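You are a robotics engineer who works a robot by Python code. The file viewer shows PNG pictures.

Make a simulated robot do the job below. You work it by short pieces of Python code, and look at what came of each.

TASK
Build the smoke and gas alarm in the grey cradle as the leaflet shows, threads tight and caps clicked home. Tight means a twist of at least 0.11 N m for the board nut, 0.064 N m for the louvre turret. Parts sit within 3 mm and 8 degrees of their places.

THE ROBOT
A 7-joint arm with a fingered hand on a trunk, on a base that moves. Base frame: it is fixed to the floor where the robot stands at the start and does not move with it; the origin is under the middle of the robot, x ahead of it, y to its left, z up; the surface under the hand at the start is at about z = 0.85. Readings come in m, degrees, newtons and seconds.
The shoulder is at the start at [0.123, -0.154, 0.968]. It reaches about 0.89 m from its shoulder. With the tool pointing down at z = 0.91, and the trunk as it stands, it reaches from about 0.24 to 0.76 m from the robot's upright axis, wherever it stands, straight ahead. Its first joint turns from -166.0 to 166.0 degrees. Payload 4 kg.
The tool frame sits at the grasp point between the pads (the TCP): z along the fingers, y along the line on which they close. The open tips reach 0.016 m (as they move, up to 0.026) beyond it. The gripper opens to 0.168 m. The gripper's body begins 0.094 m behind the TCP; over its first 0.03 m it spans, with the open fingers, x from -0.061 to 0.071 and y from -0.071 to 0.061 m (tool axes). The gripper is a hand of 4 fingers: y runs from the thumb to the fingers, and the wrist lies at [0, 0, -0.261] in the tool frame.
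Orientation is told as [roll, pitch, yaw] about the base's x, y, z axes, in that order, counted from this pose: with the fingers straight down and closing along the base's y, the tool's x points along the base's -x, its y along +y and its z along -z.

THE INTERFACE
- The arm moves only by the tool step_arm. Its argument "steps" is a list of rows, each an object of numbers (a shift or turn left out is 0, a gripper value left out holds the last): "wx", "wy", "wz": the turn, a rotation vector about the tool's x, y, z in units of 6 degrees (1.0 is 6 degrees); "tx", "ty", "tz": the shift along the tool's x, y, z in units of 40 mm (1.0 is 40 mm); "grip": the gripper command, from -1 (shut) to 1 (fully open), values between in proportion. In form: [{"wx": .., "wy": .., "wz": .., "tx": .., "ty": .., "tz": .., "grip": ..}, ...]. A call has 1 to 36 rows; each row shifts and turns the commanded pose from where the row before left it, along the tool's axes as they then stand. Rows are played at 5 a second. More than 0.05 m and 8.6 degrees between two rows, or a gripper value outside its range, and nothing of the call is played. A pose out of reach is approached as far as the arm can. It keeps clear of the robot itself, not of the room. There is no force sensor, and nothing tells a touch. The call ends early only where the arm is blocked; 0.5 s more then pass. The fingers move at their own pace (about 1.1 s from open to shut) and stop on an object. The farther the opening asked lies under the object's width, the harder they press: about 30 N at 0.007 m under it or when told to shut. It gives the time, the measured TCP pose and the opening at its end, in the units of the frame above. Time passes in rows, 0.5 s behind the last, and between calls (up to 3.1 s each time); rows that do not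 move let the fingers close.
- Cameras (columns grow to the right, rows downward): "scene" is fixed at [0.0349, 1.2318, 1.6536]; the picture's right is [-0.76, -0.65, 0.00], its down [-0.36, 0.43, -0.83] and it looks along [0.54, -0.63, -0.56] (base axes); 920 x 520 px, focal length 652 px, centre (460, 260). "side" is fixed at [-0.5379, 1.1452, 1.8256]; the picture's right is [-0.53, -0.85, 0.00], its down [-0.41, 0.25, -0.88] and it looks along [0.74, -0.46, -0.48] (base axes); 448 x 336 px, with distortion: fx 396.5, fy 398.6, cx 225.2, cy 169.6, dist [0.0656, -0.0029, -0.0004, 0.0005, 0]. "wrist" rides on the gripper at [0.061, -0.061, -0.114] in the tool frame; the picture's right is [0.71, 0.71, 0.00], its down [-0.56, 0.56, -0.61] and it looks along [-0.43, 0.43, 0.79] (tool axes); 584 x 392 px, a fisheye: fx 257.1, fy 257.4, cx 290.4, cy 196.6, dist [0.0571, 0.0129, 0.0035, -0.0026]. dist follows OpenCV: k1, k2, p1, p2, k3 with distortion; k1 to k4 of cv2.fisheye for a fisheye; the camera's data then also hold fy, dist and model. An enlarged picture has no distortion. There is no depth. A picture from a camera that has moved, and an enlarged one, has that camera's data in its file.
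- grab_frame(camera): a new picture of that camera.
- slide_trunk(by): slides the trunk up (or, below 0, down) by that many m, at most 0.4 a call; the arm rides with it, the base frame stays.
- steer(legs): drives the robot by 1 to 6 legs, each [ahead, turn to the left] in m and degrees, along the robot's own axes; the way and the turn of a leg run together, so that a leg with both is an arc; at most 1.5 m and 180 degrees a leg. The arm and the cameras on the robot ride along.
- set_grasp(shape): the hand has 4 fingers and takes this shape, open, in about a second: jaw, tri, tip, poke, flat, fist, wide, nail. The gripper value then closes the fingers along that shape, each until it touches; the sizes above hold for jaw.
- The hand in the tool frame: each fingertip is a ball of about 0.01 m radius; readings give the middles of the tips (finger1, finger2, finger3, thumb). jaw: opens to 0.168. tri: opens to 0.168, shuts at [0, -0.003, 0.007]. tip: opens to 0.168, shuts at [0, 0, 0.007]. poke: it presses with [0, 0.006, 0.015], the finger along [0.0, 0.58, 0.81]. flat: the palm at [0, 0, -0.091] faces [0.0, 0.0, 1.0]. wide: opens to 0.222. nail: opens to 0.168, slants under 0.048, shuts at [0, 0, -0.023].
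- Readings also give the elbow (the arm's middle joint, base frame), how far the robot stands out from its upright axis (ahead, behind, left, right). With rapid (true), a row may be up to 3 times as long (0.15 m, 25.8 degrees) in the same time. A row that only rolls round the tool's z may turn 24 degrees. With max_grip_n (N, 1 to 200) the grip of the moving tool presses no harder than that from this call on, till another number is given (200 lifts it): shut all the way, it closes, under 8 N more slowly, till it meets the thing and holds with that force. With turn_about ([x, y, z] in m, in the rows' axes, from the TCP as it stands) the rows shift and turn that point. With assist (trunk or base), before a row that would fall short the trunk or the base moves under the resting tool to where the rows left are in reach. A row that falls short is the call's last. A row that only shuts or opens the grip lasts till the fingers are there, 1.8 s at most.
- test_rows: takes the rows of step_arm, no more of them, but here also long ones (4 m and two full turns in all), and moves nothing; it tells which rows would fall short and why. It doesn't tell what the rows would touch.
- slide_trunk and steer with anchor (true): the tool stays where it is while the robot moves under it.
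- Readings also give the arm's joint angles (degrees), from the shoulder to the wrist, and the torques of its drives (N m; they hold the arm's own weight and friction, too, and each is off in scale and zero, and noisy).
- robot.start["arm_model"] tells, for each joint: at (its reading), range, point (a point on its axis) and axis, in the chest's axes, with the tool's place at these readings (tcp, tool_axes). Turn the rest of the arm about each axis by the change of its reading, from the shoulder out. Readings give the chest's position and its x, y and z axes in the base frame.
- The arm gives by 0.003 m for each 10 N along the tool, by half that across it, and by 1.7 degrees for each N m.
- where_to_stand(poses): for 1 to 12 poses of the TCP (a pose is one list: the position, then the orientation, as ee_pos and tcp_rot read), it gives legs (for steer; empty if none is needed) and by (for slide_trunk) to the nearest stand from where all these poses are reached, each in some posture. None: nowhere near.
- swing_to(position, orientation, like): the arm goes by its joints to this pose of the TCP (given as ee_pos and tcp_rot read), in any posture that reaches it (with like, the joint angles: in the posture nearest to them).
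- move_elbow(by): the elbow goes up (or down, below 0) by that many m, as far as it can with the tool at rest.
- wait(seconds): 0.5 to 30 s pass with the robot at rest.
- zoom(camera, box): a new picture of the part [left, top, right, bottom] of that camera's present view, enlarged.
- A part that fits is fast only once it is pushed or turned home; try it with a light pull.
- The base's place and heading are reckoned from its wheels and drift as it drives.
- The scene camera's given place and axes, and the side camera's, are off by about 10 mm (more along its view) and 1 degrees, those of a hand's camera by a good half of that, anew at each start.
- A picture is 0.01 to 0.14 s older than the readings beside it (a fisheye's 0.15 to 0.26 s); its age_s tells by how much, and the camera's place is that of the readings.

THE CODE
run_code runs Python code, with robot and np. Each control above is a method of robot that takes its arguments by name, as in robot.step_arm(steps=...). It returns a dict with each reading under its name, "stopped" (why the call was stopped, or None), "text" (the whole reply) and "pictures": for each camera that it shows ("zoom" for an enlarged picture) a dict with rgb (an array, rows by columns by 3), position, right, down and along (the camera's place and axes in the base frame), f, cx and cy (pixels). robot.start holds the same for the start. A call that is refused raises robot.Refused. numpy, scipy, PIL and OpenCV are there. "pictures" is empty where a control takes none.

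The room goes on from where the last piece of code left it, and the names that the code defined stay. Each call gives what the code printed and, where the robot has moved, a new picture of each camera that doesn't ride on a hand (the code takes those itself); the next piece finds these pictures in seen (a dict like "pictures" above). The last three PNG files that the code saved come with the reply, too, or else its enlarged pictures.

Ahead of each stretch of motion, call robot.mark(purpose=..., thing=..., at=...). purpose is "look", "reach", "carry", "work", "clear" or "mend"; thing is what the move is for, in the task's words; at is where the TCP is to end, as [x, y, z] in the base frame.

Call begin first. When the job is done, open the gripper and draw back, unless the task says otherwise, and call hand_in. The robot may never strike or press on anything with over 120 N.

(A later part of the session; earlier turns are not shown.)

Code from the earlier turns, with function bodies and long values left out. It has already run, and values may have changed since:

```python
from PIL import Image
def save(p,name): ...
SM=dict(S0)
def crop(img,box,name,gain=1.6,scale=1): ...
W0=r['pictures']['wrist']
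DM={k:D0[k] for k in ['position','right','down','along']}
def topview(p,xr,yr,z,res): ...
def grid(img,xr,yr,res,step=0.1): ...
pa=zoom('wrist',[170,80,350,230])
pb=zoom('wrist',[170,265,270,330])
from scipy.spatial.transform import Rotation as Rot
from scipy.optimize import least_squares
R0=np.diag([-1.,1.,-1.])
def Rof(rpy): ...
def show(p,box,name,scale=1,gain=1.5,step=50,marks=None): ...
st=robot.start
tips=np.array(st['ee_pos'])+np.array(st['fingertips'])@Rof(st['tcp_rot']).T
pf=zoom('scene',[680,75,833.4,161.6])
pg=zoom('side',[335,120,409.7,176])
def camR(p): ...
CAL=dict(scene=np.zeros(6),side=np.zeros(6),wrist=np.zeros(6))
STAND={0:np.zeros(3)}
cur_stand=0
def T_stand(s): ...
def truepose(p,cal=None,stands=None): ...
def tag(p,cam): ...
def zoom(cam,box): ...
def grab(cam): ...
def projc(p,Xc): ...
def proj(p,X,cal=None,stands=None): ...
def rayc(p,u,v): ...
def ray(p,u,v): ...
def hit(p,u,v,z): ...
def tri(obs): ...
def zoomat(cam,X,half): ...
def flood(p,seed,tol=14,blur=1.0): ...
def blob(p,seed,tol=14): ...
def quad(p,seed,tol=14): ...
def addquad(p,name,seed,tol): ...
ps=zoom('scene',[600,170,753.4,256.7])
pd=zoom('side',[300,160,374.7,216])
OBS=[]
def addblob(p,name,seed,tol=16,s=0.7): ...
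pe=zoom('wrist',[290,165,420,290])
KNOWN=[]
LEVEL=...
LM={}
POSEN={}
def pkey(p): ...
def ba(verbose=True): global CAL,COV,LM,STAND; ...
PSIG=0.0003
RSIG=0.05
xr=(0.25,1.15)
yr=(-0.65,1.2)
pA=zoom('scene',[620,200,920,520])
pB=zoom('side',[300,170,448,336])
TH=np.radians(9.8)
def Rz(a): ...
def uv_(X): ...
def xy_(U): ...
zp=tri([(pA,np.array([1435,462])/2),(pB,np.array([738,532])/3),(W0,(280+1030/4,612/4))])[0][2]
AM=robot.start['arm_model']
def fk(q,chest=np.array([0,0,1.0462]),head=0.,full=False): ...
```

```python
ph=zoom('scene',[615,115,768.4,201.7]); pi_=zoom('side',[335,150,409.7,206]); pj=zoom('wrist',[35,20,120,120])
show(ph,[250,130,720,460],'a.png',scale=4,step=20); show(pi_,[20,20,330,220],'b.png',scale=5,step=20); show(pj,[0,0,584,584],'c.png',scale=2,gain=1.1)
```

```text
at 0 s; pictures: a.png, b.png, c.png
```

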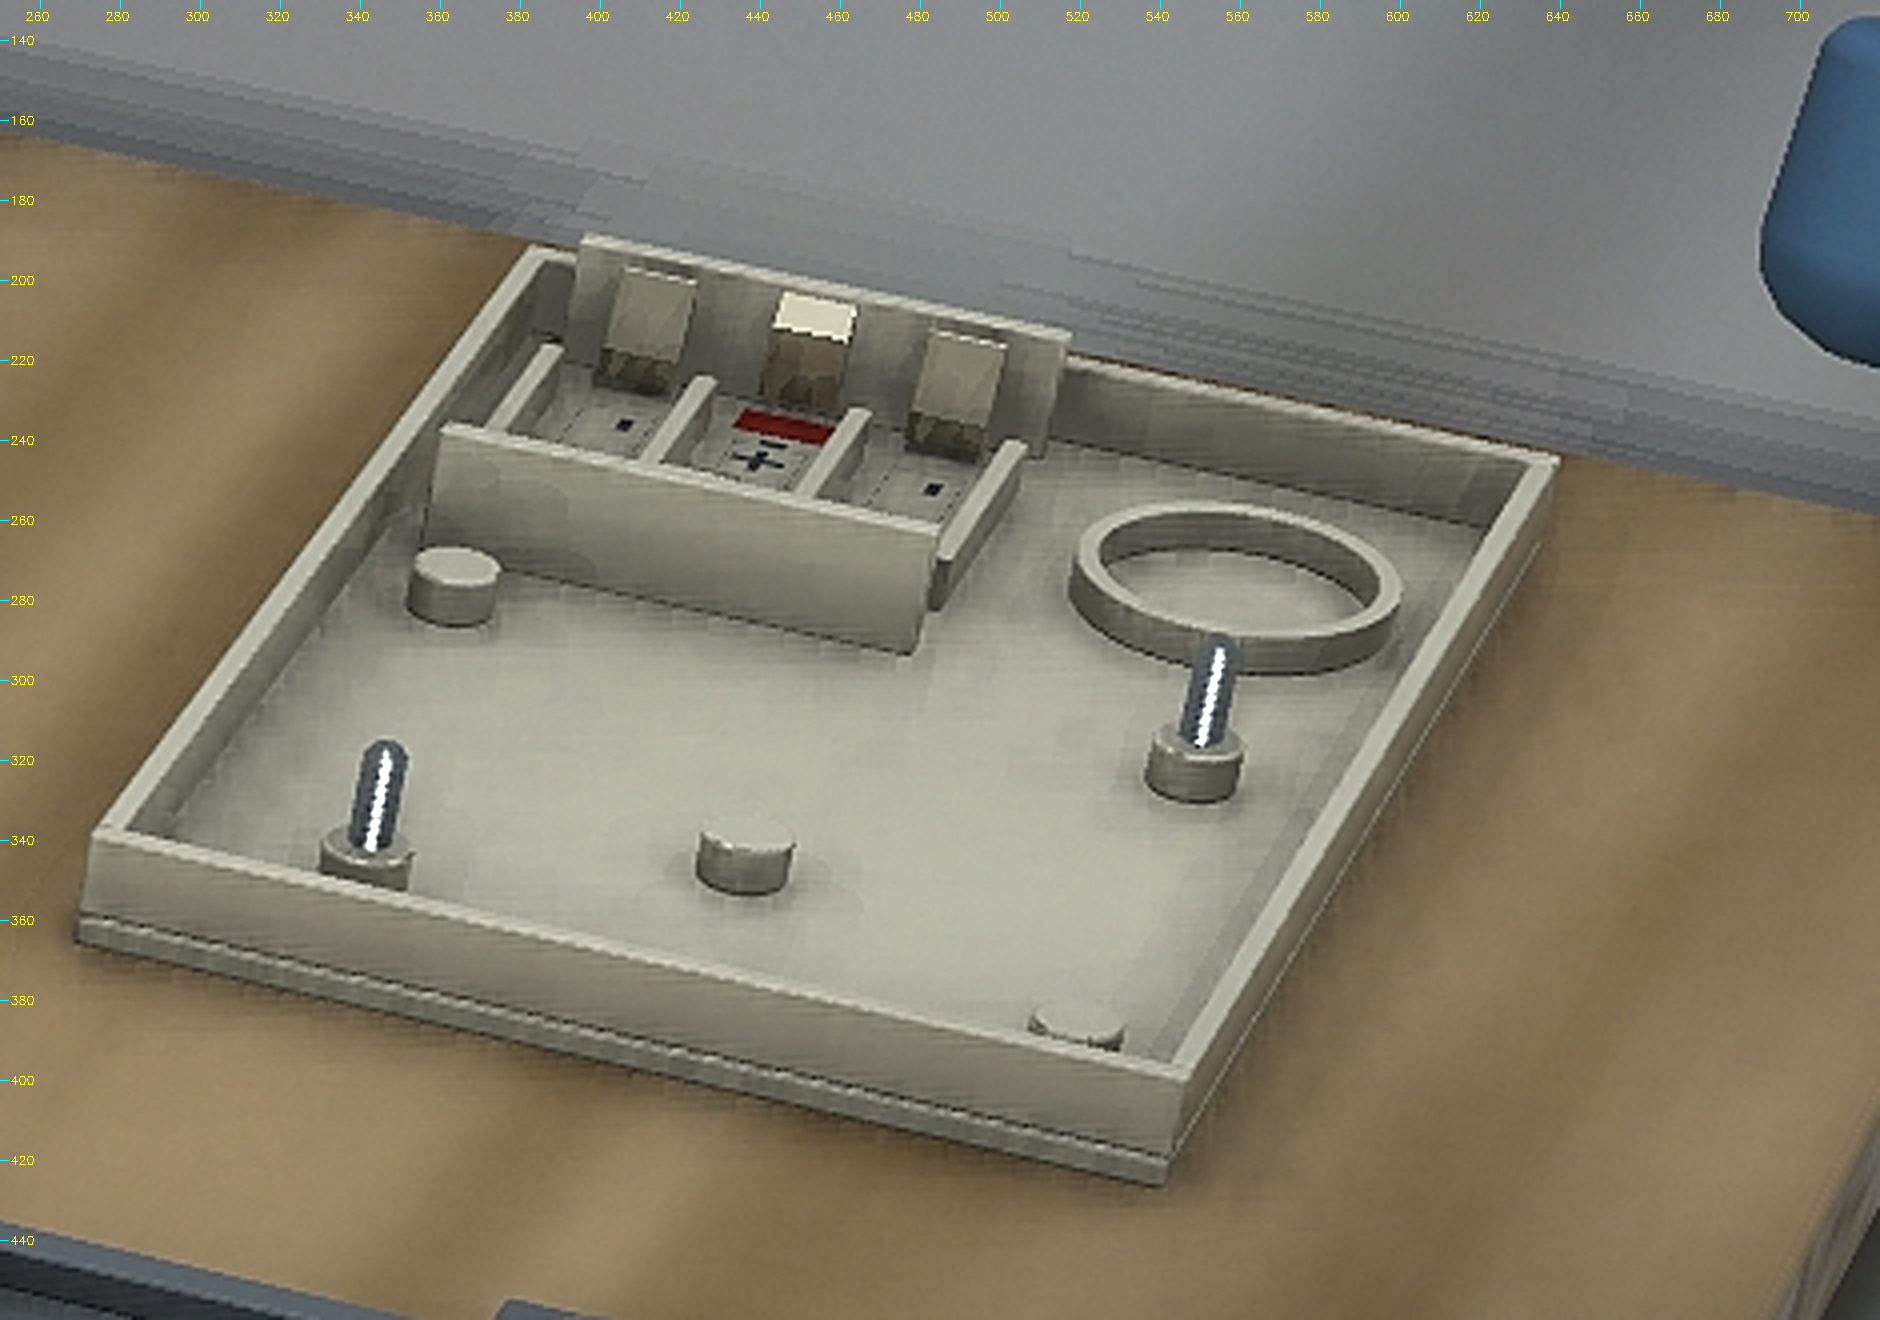

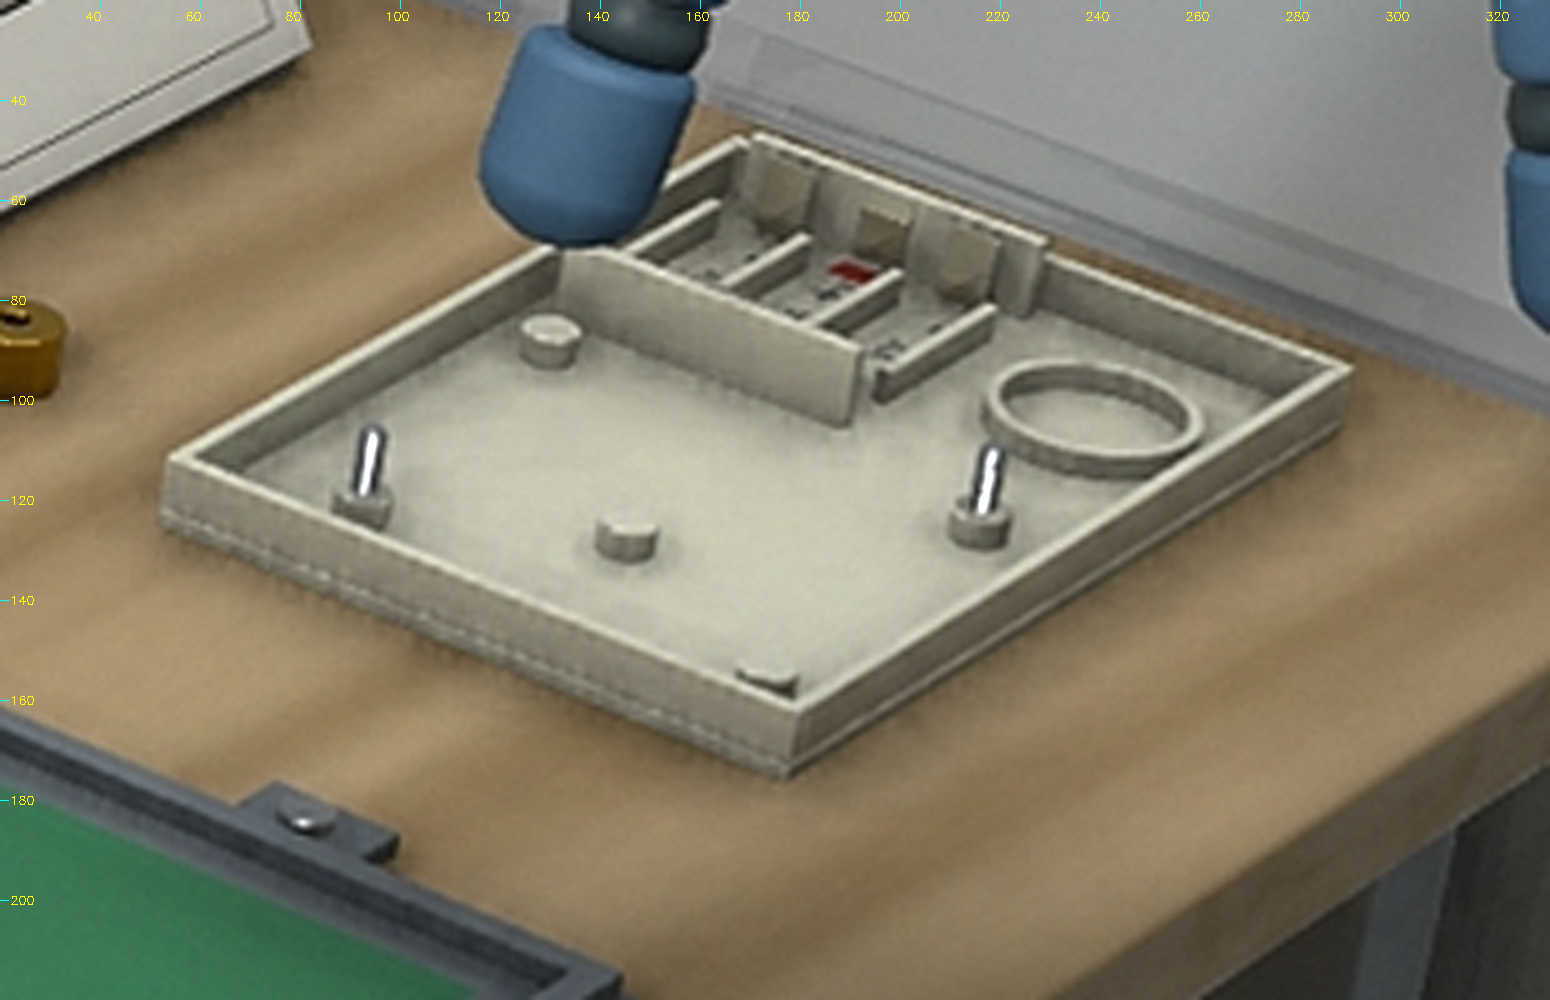

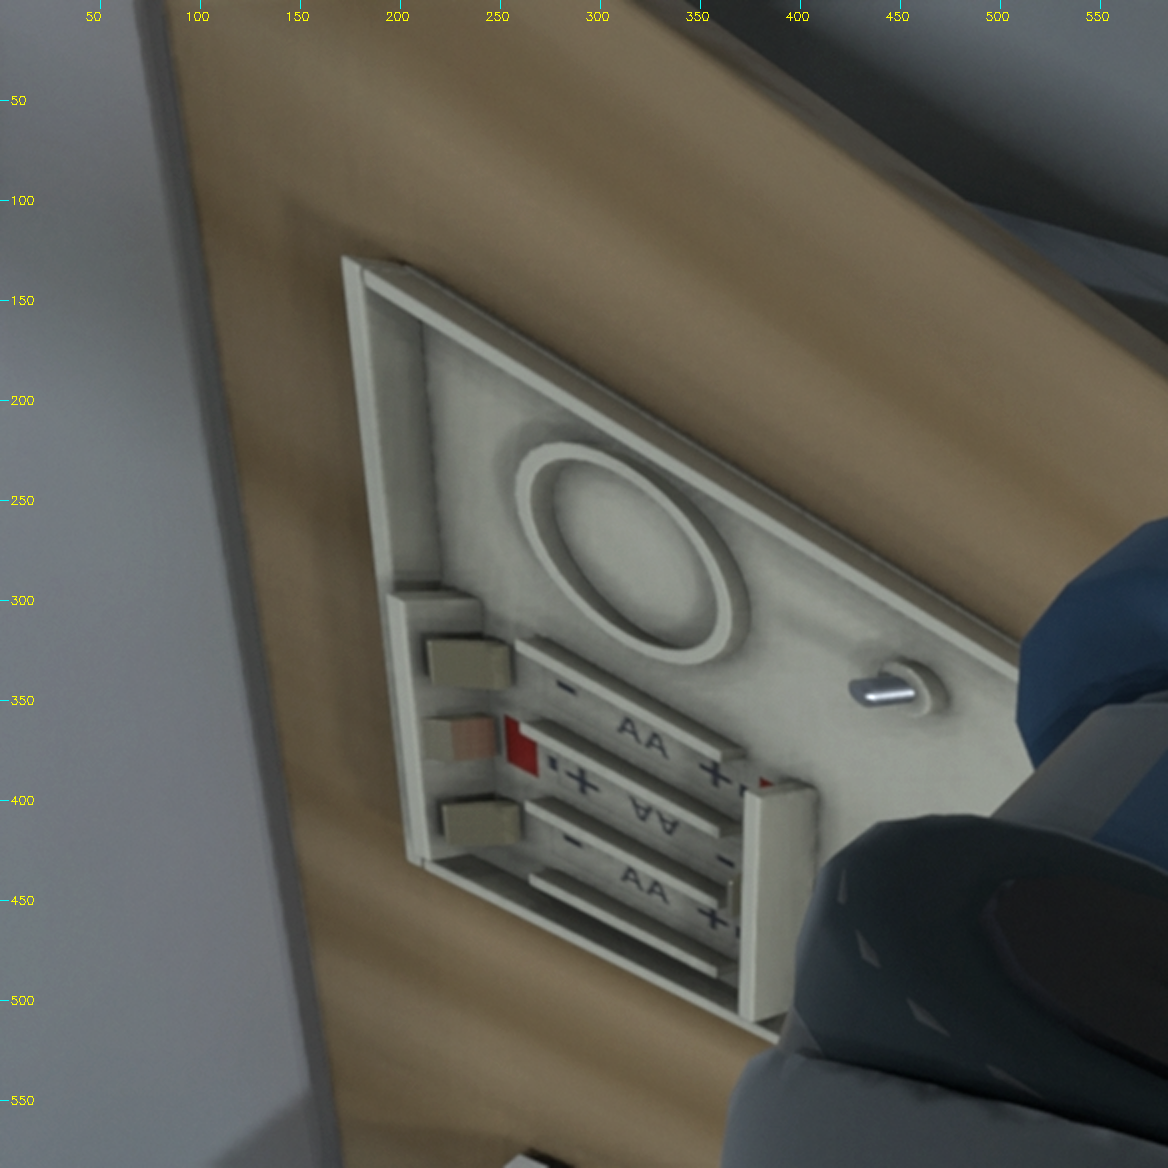

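```python
def px(x,y,s,o=(0,0)): return np.array([(x+.5)/s-.5+o[0],(y+.5)/s-.5+o[1]])
a=lambda x,y:px(x,y,4,(250,130)); b=lambda x,y:px(x,y,5,(20,20)); c=lambda x,y:px(x,y,2)
for n,s,d,w in [('hNL',a(1186,1078),b(797,712),None),('hFL',a(91,832),b(167,458),None),('hNR',a(1561,457),b(1354,368),c(342,255)),('hFR',a(532,245),b(738,135),c(408,860))]:
    OBS.append((n,ph,s,.8));OBS.append((n,pi_,d,.6))
    if w is not None: OBS.append((n,pj,w,1.))
LEVEL.append(['hNL','hFL','hNR','hFR'])
ba()
H={n:LM[n] for n in ['hNL','hFL','hNR','hFR']}
for n in H: print(n,H[n].round(4),uv_(H[n]).round(4))
print(np.linalg.norm(H['hNL']-H['hFL']),np.linalg.norm(H['hNR']-H['hFR']),np.linalg.norm(H['hNL']-H['hNR']),np.linalg.norm(H['hFL']-H['hFR']))
def vert(p,uv,XY):
    o,d=ray(p,*uv); t=((np.asarray(XY)[:2]-o[:2])@d[:2])/(d[:2]@d[:2]); return (o+t*d)[2]
print('bottom',vert(ph,a(1163,1187),H['hNL']),vert(ph,a(74,940),H['hFL']),vert(pi_,b(786,778),H['hNL']))
print('stud top',tri([(ph,a(1219,650)),(pi_,b(993,452)),(pj,c(862,691))]),tri([(ph,a(385,757)),(pi_,b(373,434))]))
print('boss',tri([(ph,a(747,838)),(pi_,b(628,526))]),tri([(ph,a(455,567)),(pi_,b(551,327))]))
print('baywall',tri([(ph,a(936,535)),(pi_,b(856,352)),(pj,c(765,795))]))
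# cradle rim
s=lambda x,y:px(x,y,1.5); d=lambda x,y:px(x,y,3); w=lambda x,y:px(x,y,2)
for n,o in dict(outNL=[(ps,s(779,590)),(pd,d(626,737)),(pa,w(1017,691))],outFR=[(ps,s(490,155)),(pd,d(620,283)),(pa,w(121,682))],outNR=[(ps,s(963,265)),(pd,d(1050,468)),(pa,w(335,254))],outFL=[(ps,s(268,458)),(pd,d(189,530)),(pa,w(735,997))],
   inFR=[(ps,s(499,167)),(pd,d(625,297)),(pa,w(157,680))],inNR=[(ps,s(937,270)),(pd,d(1019,466)),(pa,w(352,290))],inFL=[(ps,s(299,451)),(pd,d(223,527)),(pa,w(729,980))]).items():
    X,e=tri(o); print(n,uv_(X).round(4),np.array(e))
for n in ['gFL','gFR','gNL','gNR','yNL','k']: print(n,uv_(LM[n]).round(4))
```

```text
scene [ 8.9 -2.4  3.5] [-0.39 -0.43  0.42] +- [4.6 3.3 6.7] [0.12 0.16 0.15]
side [ 0.1 -1.4 10.2] [0.18 0.39 0.29] +- [5.2 3.4 7.8] [0.12 0.17 0.14]
wrist [-0.8  5.5  5.7] [ 0.15 -0.29  0.08] +- [2.5 2.  1.5] [0.22 0.24 0.17]
rms 0.32 bad []
known [-0.6 -0.2  0.5 -0.2  0.5 -0.2 -0.2  0.3 -0.9 -0.1  0.5  0.1 -0.3  0.2]
pose noise [[-0.0, 0.03, 0.01, 0.0, -0.0, 0.0]]
hNL [ 0.5296 -0.3263  0.8655] [ 0.4664 -0.4117  0.8655]
hFL [ 0.6464 -0.3059  0.8655] [ 0.5849 -0.4115  0.8655]
hNR [ 0.5597 -0.5013  0.8655] [ 0.4662 -0.5892  0.8655]
hFR [ 0.6764 -0.4813  0.8655] [ 0.5847 -0.5894  0.8655]
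0.11855320450082109 0.11849424036023487 0.17754198280071376 0.1778921681331378
bottom 0.8524219574034438 0.8523785445733028 0.8531933968939928
stud top (array([ 0.56418873, -0.41364666,  0.87213316]), [np.float64(0.53), np.float64(0.5), np.float64(0.09)]) (array([ 0.62466263, -0.3304582 ,  0.87232567]), [np.float64(0.07), np.float64(0.07)])
boss (array([ 0.59367305, -0.36028326,  0.86045422]), [np.float64(0.12), np.float64(0.12)]) (array([ 0.64864715, -0.40326186,  0.86120697]), [np.float64(0.25), np.float64(0.25)])
baywall (array([ 0.6013118 , -0.42426172,  0.87075116]), [np.float64(1.02), np.float64(1.19), np.float64(0.2)])
outNL [ 0.4407 -0.1278  0.8639] [0.78 0.34 0.1 ]
outFR [ 0.5729 -0.3198  0.8633] [0.34 0.96 0.1 ]
outNR [ 0.4412 -0.3191  0.8641] [0.66 0.27 0.04]
outFL [ 0.5732 -0.1277  0.8636] [0.02 0.11 0.01]
inFR [ 0.5668 -0.3123  0.8637] [1.68 1.15 0.25]
inNR [ 0.4462 -0.3128  0.8642] [1.06 0.54 0.14]
inFL [ 0.5673 -0.1336  0.8649] [0.51 0.17 0.06]
gFL [ 0.5579 -0.2146  0.8601]
gFR [ 0.5578 -0.3048  0.8603]
gNL [ 0.4568 -0.215   0.8601]
gNR [ 0.4568 -0.3041  0.8602]
yNL [ 0.4571 -0.1445  0.8603]
k [ 0.5372 -0.173   0.8601]
at 0 s; pictures: none, as the robot has not moved
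```

```python
def Rt(yaw,tilt=(0,0)): return Rot.from_rotvec(np.radians([tilt[0],tilt[1],0])).as_matrix()@Rz(np.radians(yaw))@R0
def yawtilt(R,near=0):
    z=-R[:,2]; ax=np.cross([0,0,1.],z); s=np.linalg.norm(ax); tv=ax/s*np.arcsin(min(s,1)) if s>1e-9 else np.zeros(3)
    Q=Rot.from_rotvec(-tv).as_matrix()@R@R0; y=np.degrees(np.arctan2(Q[1,0],Q[0,0])); y+=360*np.round((near-y)/360)
    return y,np.degrees(tv[:2])
LOG=[]
def took(r,quiet=False):
    global LAST
    LAST=r; LOG.append({k:v for k,v in r.items() if k!='pictures'})
    if not quiet:
        print('t',r['time_s'],'stopped',r['stopped'],'ee',r['ee_pos'],r['tcp_rot'],'w',r['grip_width'],'\n q',r['joint angles'],'tau',r['joint torques'],'chest',r['chest position'])
    return r
def sync(r=None):
    global CMD
    r=r or LAST; y,t=yawtilt(Rof(r['tcp_rot']),CMD[3]); CMD=np.r_[r['ee_pos'],y,t]
CMD=np.r_[st['ee_pos'],0,0,0]; GRIP=1.0; LAST=st
def rows_from(poses,grips=None,start=None):
    P=CMD if start is None else start; rows=[]
    for i,Q in enumerate(poses):
        Ra=Rt(P[3],P[4:6]); Rb=Rt(Q[3],Q[4:6]); t=Ra.T@(Q[:3]-P[:3])/0.04; w=np.degrees(Rot.from_matrix(Ra.T@Rb).as_rotvec())/6
        row=dict(tx=t[0],ty=t[1],tz=t[2],wx=w[0],wy=w[1],wz=w[2]); row={k:float(round(v,6)) for k,v in row.items()}
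        if grips is not None and grips[i] is not None: row['grip']=float(grips[i])
        rows.append(row); P=Q
    return rows
def path(wps,v=0.04,w=8.0,blend=0.04,vend=None,start=None):
    P=[np.array(CMD if start is None else start,float)]+[np.array(x,float) for x in wps]
    pts=[P[0]]
    for i in range(1,len(P)-1):
        la=np.linalg.norm((P[i]-P[i-1])[:3])+1e-9; lb=np.linalg.norm((P[i+1]-P[i])[:3])+1e-9
        A=P[i]+(P[i-1]-P[i])*min(.45,blend/la); B=P[i]+(P[i+1]-P[i])*min(.45,blend/lb)
        pts+=[(1-t)**2*A+2*t*(1-t)*P[i]+t*t*B for t in np.linspace(0,1,12)]
    pts.append(P[-1]); pts=np.array(pts); d=np.diff(pts,axis=0)
    c=np.maximum(np.linalg.norm(d[:,:3],axis=1)/v,np.linalg.norm(d[:,3:],axis=1)/w)+1e-9; s=np.r_[0,np.cumsum(c)]; L=s[-1]
    up=[.4,.8]; dn=[.7,.35] if vend is None else vend
    n=max(int(np.ceil(L-sum(up)-sum(dn))),0); sp=np.array(up+[1]*n+dn) if L>1.0 else np.array([1.,1.] if L>.3 else [1.])
    ss=np.cumsum(sp)/sp.sum()*L
    return [np.array([np.interp(x,s,pts[:,k]) for k in range(6)]) for x in ss]
def play(poses,grip=None,quiet=False,**kw):
    global CMD,GRIP
    n=len(poses); g=None
    if grip is not None: g=list(grip) if np.ndim(grip) else [grip]*n
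    for i in range(0,n,36):
        r=robot.step_arm(steps=rows_from(poses[i:i+36],None if g is None else g[i:i+36]),**kw); CMD=np.array(poses[i:i+36][-1]); took(r,quiet)
        if r['stopped']: print(r['text']); break
    if g is not None and g[-1] is not None: GRIP=g[-1]
    y,t=yawtilt(Rof(r['tcp_rot']),CMD[3])
    if not quiet: print(' meas-cmd mm',((np.array(r['ee_pos'])-CMD[:3])*1000).round(1),'deg',np.round(np.r_[y,t]-CMD[3:],2))
    return r
def test(poses):
    r=robot.test_rows(steps=rows_from(poses[:36])); print(r['text']); return r
def W2O(X):
    Rs,ts=T_stand(STAND[cur_stand]); return Rs.T@(np.asarray(X,float)-ts)
def O2W(X):
    Rs,ts=T_stand(STAND[cur_stand]); return Rs@np.asarray(X,float)+ts
def P(X,yaw,tilt=(0,0)): return np.r_[W2O(X),yaw-np.degrees(STAND[cur_stand][2]),tilt]
def drive(legs,**kw):
    global cur_stand
    r=took(robot.steer(legs=legs,**kw)); print(r['robot x, y, heading'],r['stands out'])
    STAND[cur_stand+1]=STAND[cur_stand].copy(); cur_stand+=1; sync(); return r
robot.mark(purpose='reach',thing='alarm base housing',at=[0.507,-0.18,1.088])
r=drive([[0.1,0]]); print(r['text'])
r=took(robot.set_grasp(shape='wide')); print(r['fingertips'])
W1=grab('wrist'); print(W1['position'],Rof(r['tcp_rot']).T@(W1['position']-np.array(r['ee_pos'])))
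show(W1,[0,0,584,392],'w.png',scale=2,gain=1.2)
t=test(path([P([0.603,-0.404,0.97],9.8)])); print(t.keys())
```

```text
t 1.4 stopped None ee [0.5083, -0.1788, 1.0872] [0.0, 0.0, -0.1] w 0.1676 
 q [67.8, -52.7, -5.2, 95.1, -41.3, 90.0, -63.8] tau [0.48, -0.08, -6.73, -6.06, -0.08, 0.0, 0.01] chest [0.1018, 0.0004, 1.0467]
[0.1038, -0.0016, -0.3] [0.511, 0.255, 0.267, 0.284]
time_s: 1.4
ee_pos: [0.5083, -0.1788, 1.0872]
tcp_rot: [0.0, 0.0, -0.1]
grip_width: 0.1676
shape: jaw
fingertips: [[0.0931, -0.0001, 0.0069], [-0.0001, 0.0932, 0.0067], [-0.0932, 0.0004, 0.0062], [-0.0005, -0.0925, 0.0069]]
joint angles: [67.8, -52.7, -5.2, 95.1, -41.3, 90.0, -63.8]
joint torques: [0.48, -0.08, -6.73, -6.06, -0.08, 0.0, 0.01]
elbow: [0.2339, -0.1573, 1.3116]
trunk travel left (down, up): [-0.531, 0.059]
robot x, y, heading: [0.1038, -0.0016, -0.3]
stands out: [0.511, 0.255, 0.267, 0.284]
chest position: [0.1018, 0.0004, 1.0467]
chest axes: [[1.0, -0.0014, -0.0004], [0.0014, 1.0, 0.0001], [0.0004, -0.0001, 1.0]]
t 2.2 stopped None ee [0.5066, -0.18, 1.0874] [0.0, 0.0, -0.1] w 0.2211 
 q [67.8, -52.7, -5.2, 95.1, -41.3, 90.1, -63.8] tau [0.39, -0.06, -6.73, -5.93, -0.03, -0.01, 0.01] chest [0.1004, -0.0008, 1.046]
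[[0.1205, 0.0001, -0.0116], [0.0003, 0.1182, -0.0107], [-0.1207, 0.0002, -0.011], [0.0002, -0.121, -0.0106]]
[ 0.4464 -0.2402  1.2017] [ 0.06009484 -0.06030498 -0.1143    ]
every row is in reach
fingertips at the last pose, as now bent (base frame): [[0.483, -0.425, 0.981], [0.582, -0.287, 0.98], [0.721, -0.384, 0.981], [0.623, -0.524, 0.981]]
dict_keys(['stopped', 'text', 'every row is in reach', 'fingertips at the last pose, as now bent (base frame)', 'pictures'])
at 2 s; pictures: scene, side, w.png
```

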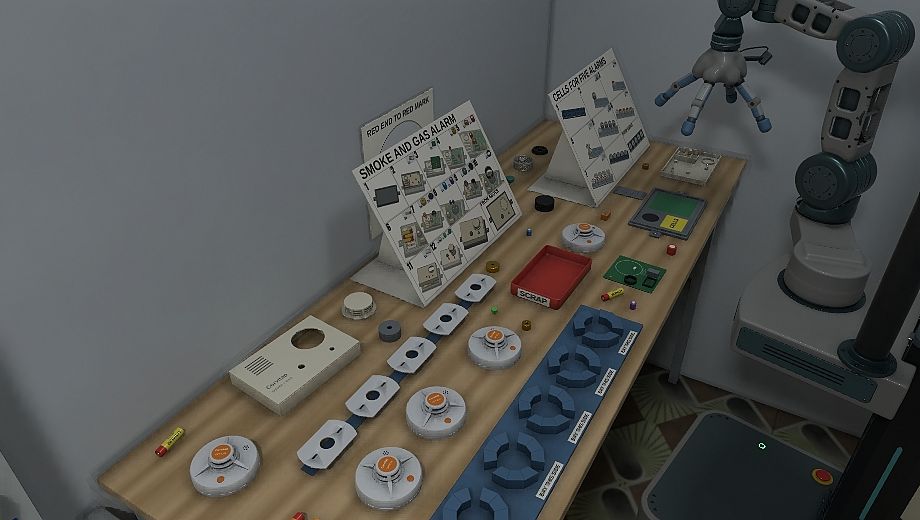

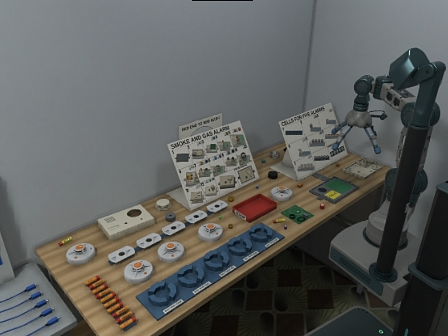

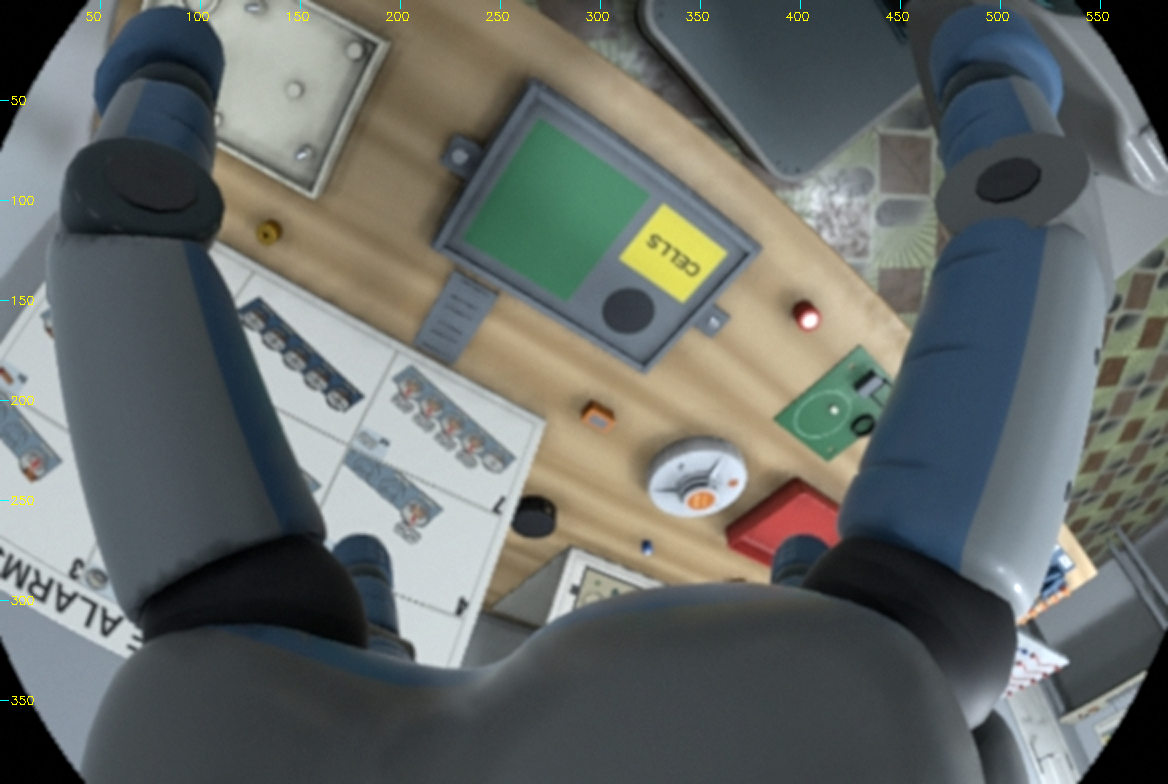

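```python
PSIG=0.0007; RSIG=0.06
def wz(X,half,base=None):
    base=base or grab('wrist'); X=np.asarray(X,float); o,R=truepose(base)
    d=X-o; e1=np.cross(d,R[:,0]); e1/=np.linalg.norm(e1); e2=np.cross(d,e1); e2/=np.linalg.norm(e2)
    uv=proj(base,np.array([X+half*(np.cos(t)*e1+np.sin(t)*e2) for t in np.linspace(0,2*np.pi,16)]))
    lo=np.clip(uv.min(0),0,[570,380]); hi=np.clip(uv.max(0),lo+10,[584,392])
    return zoom('wrist',[lo[0],lo[1],hi[0],hi[1]])
def obs_quad(name,base,tol):
    C=np.array([LM[name+k] for k in ['FL','FR','NL','NR']]); p=wz(C.mean(0),np.linalg.norm(C[0]-C[3])*0.6,base)
    seed=proj(p,C.mean(0)*.5+.25*(C[0]+C[1]) if name=='y' else C.mean(0)); q=quad(p,seed,tol); pr=proj(p,C)
    for k,u in zip(['FL','FR','NL','NR'],pr):
        j=np.argmin(np.linalg.norm(q-u,axis=1)); e=q[j]-u
        if np.linalg.norm(e)<40: OBS.append((name+k,p,q[j],0.8))
        print(name+k,e.round(1),end=' ')
    print(); return p
def obs_blob(name,base,half=0.03,tol=20,s=0.8):
    p=wz(LM[name],half,base); u=proj(p,LM[name]); c,ax=blob(p,u,tol); print(name,(c-u).round(1),np.round(ax,1)); OBS.append((name,p,c,s)); return p
n0=len(OBS)
p1=obs_quad('g',W1,14); p2=obs_quad('y',W1,28); p3=obs_blob('k',W1,0.06,9); p4=obs_blob('red',W1,0.06,25); p5=obs_blob('A5',W1,0.06,20)
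ba()
p6=wz([0.59,-0.34,0.86],0.085,W1); show(p6,[0,0,584,584],'a.png',scale=2,gain=1.1,marks=proj(p6,np.array([LM['hNL'],LM['hFL']])))
```

```text
gFL [-4.1  1.6] gFR [-2.5  2.3] gNL [-5.4  3.2] gNR [-6.2  2. ] 
yFL [-6.1  6.4] yFR [-8.   4.2] yNL [-5.7  5.8] yNR [-7.7  4.2] 
k [-6.  2.] [169.2 192.6]
red [-4.7  4.4] [40.  55.5]
A5 [-6.6  5.6] [30.3 46.4]
scene [ 9.  -1.8  3.8] [-0.37 -0.43  0.4 ] +- [4.6 3.  6.7] [0.11 0.16 0.15]
side [-0.2 -0.9 10.5] [0.19 0.41 0.27] +- [5.1 3.2 7.8] [0.11 0.17 0.13]
wrist [-0.6  5.2  5.8] [ 0.18 -0.36  0.03] +- [2.4 1.9 1.3] [0.2  0.22 0.17]
stand 1 [-1.4  0.4] 0.06
rms 0.38 bad []
known [-0.6 -0.2  0.5 -0.3  0.5 -0.2 -0.1  0.3 -0.9 -0.1  0.5  0.1 -0.3  0.2]
pose noise [[-0.02, 0.3, -0.13, -0.01, 0.02, 0.02], [0.0, -0.16, 0.2, 0.02, -0.02, -0.02]]
at 2 s; pictures: a.png
```

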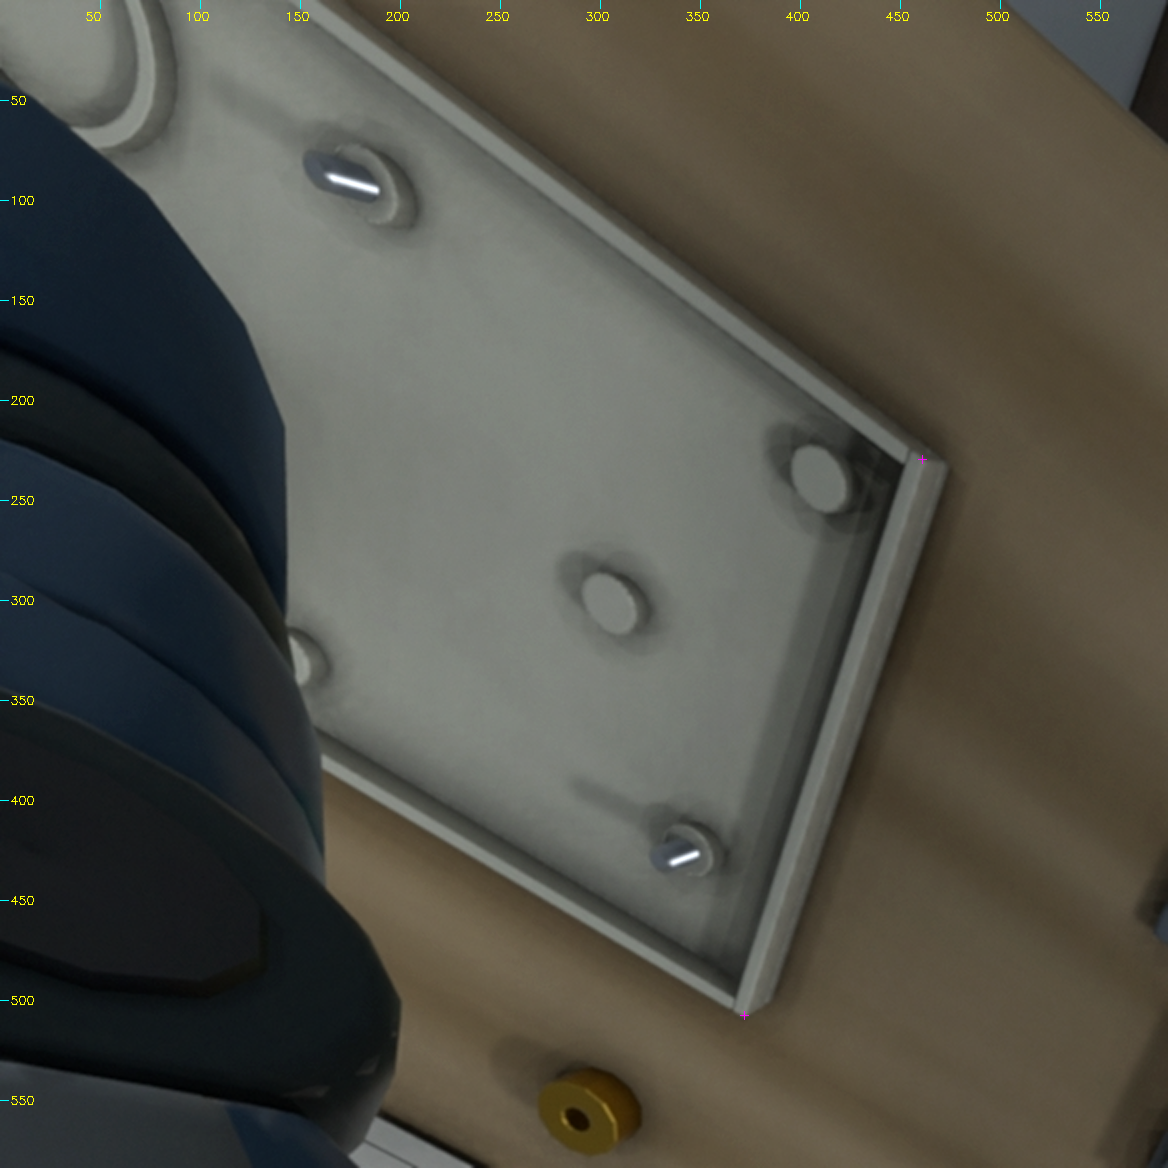

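```python
HC=np.mean([LM[n] for n in ['hNL','hFL','hNR','hFR']],0); print(HC)
print('wall',uv_(hit(pA,950/2,527/2,0)),uv_(hit(pA,1700/2,790/2,0)))
CMD=np.r_[0.5073,-0.1795,1.0873,-0.05,0,0]
def gv(w,full=0.168): return 2*w/full-1
robot.mark(purpose='reach',thing='alarm base housing',at=[HC[0],HC[1],0.94])
ps_=path([P([0.57,-0.32,0.99],6)],vend=[.8,.6])
r=play(ps_,grip=gv(0.119,0.222)); print(r['fingertips'])
```

```text
[ 0.6031935  -0.40407005  0.86547583]
wall [ 5.62270555e-01 -6.42904274e-01 -2.22044605e-16] [-0.17902032 -0.64645478  0.        ]
t 4.0 stopped None ee [0.57, -0.3222, 0.9893] [-0.1, 0.1, 6.0] w 0.1175 
 q [96.1, -67.6, 43.1, 47.0, -63.7, 90.1, -60.9] tau [0.77, -0.18, -15.26, -5.76, -0.13, 0.07, 0.02] chest [0.1002, -0.0007, 1.046]
 meas-cmd mm [-1.  -1.2 -0.7] deg [ 0.06 -0.11  0.09]
[[0.0633, 0.0002, 0.0079], [0.0005, 0.0619, 0.0082], [-0.0631, 0.0, 0.0078], [-0.0005, -0.0656, 0.008]]
at 4 s; pictures: scene, side
```

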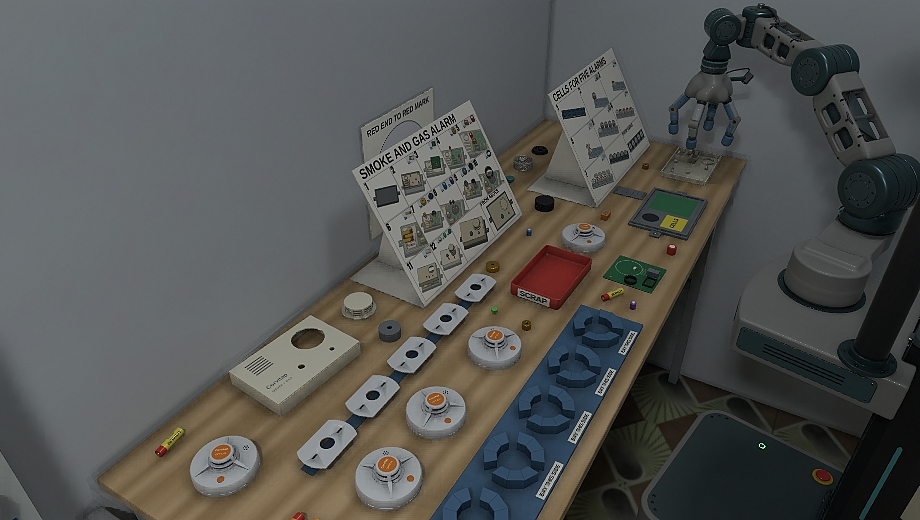

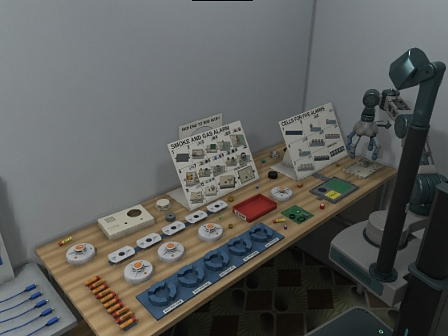

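```python
W2=grab('wrist'); show(W2,[0,0,584,392],'w.png',scale=2,gain=1.1,marks=proj(W2,np.array(list(LM.values()))))
def tipsW(r=None,pose=None):
    r=r or LAST; pose=CMD if pose is None else pose
    return np.array([O2W(pose[:3]+Rt(pose[3],pose[4:6])@np.array(t)) for t in r['fingertips']])
p=zoomat('scene',O2W(CMD[:3])+[0,0,0.04],0.1); show(p,[0,0,920,520],'a.png',scale=2,marks=proj(p,tipsW()))
pf2=p
p=zoomat('side',O2W(CMD[:3])+[0,0,0.04],0.1); show(p,[0,0,448,336],'b.png',scale=3,marks=proj(p,tipsW()))
t=test(path([P([HC[0],HC[1],0.93],9.8),P([HC[0],HC[1],0.87],9.8)]))
```

```text
every row is in reach
fingertips at the last pose, as now bent (base frame): [[0.542, -0.416, 0.862], [0.593, -0.344, 0.862], [0.666, -0.395, 0.862], [0.615, -0.47, 0.862]]
at 4 s; pictures: scene, side, w.png, a.png, b.png
```

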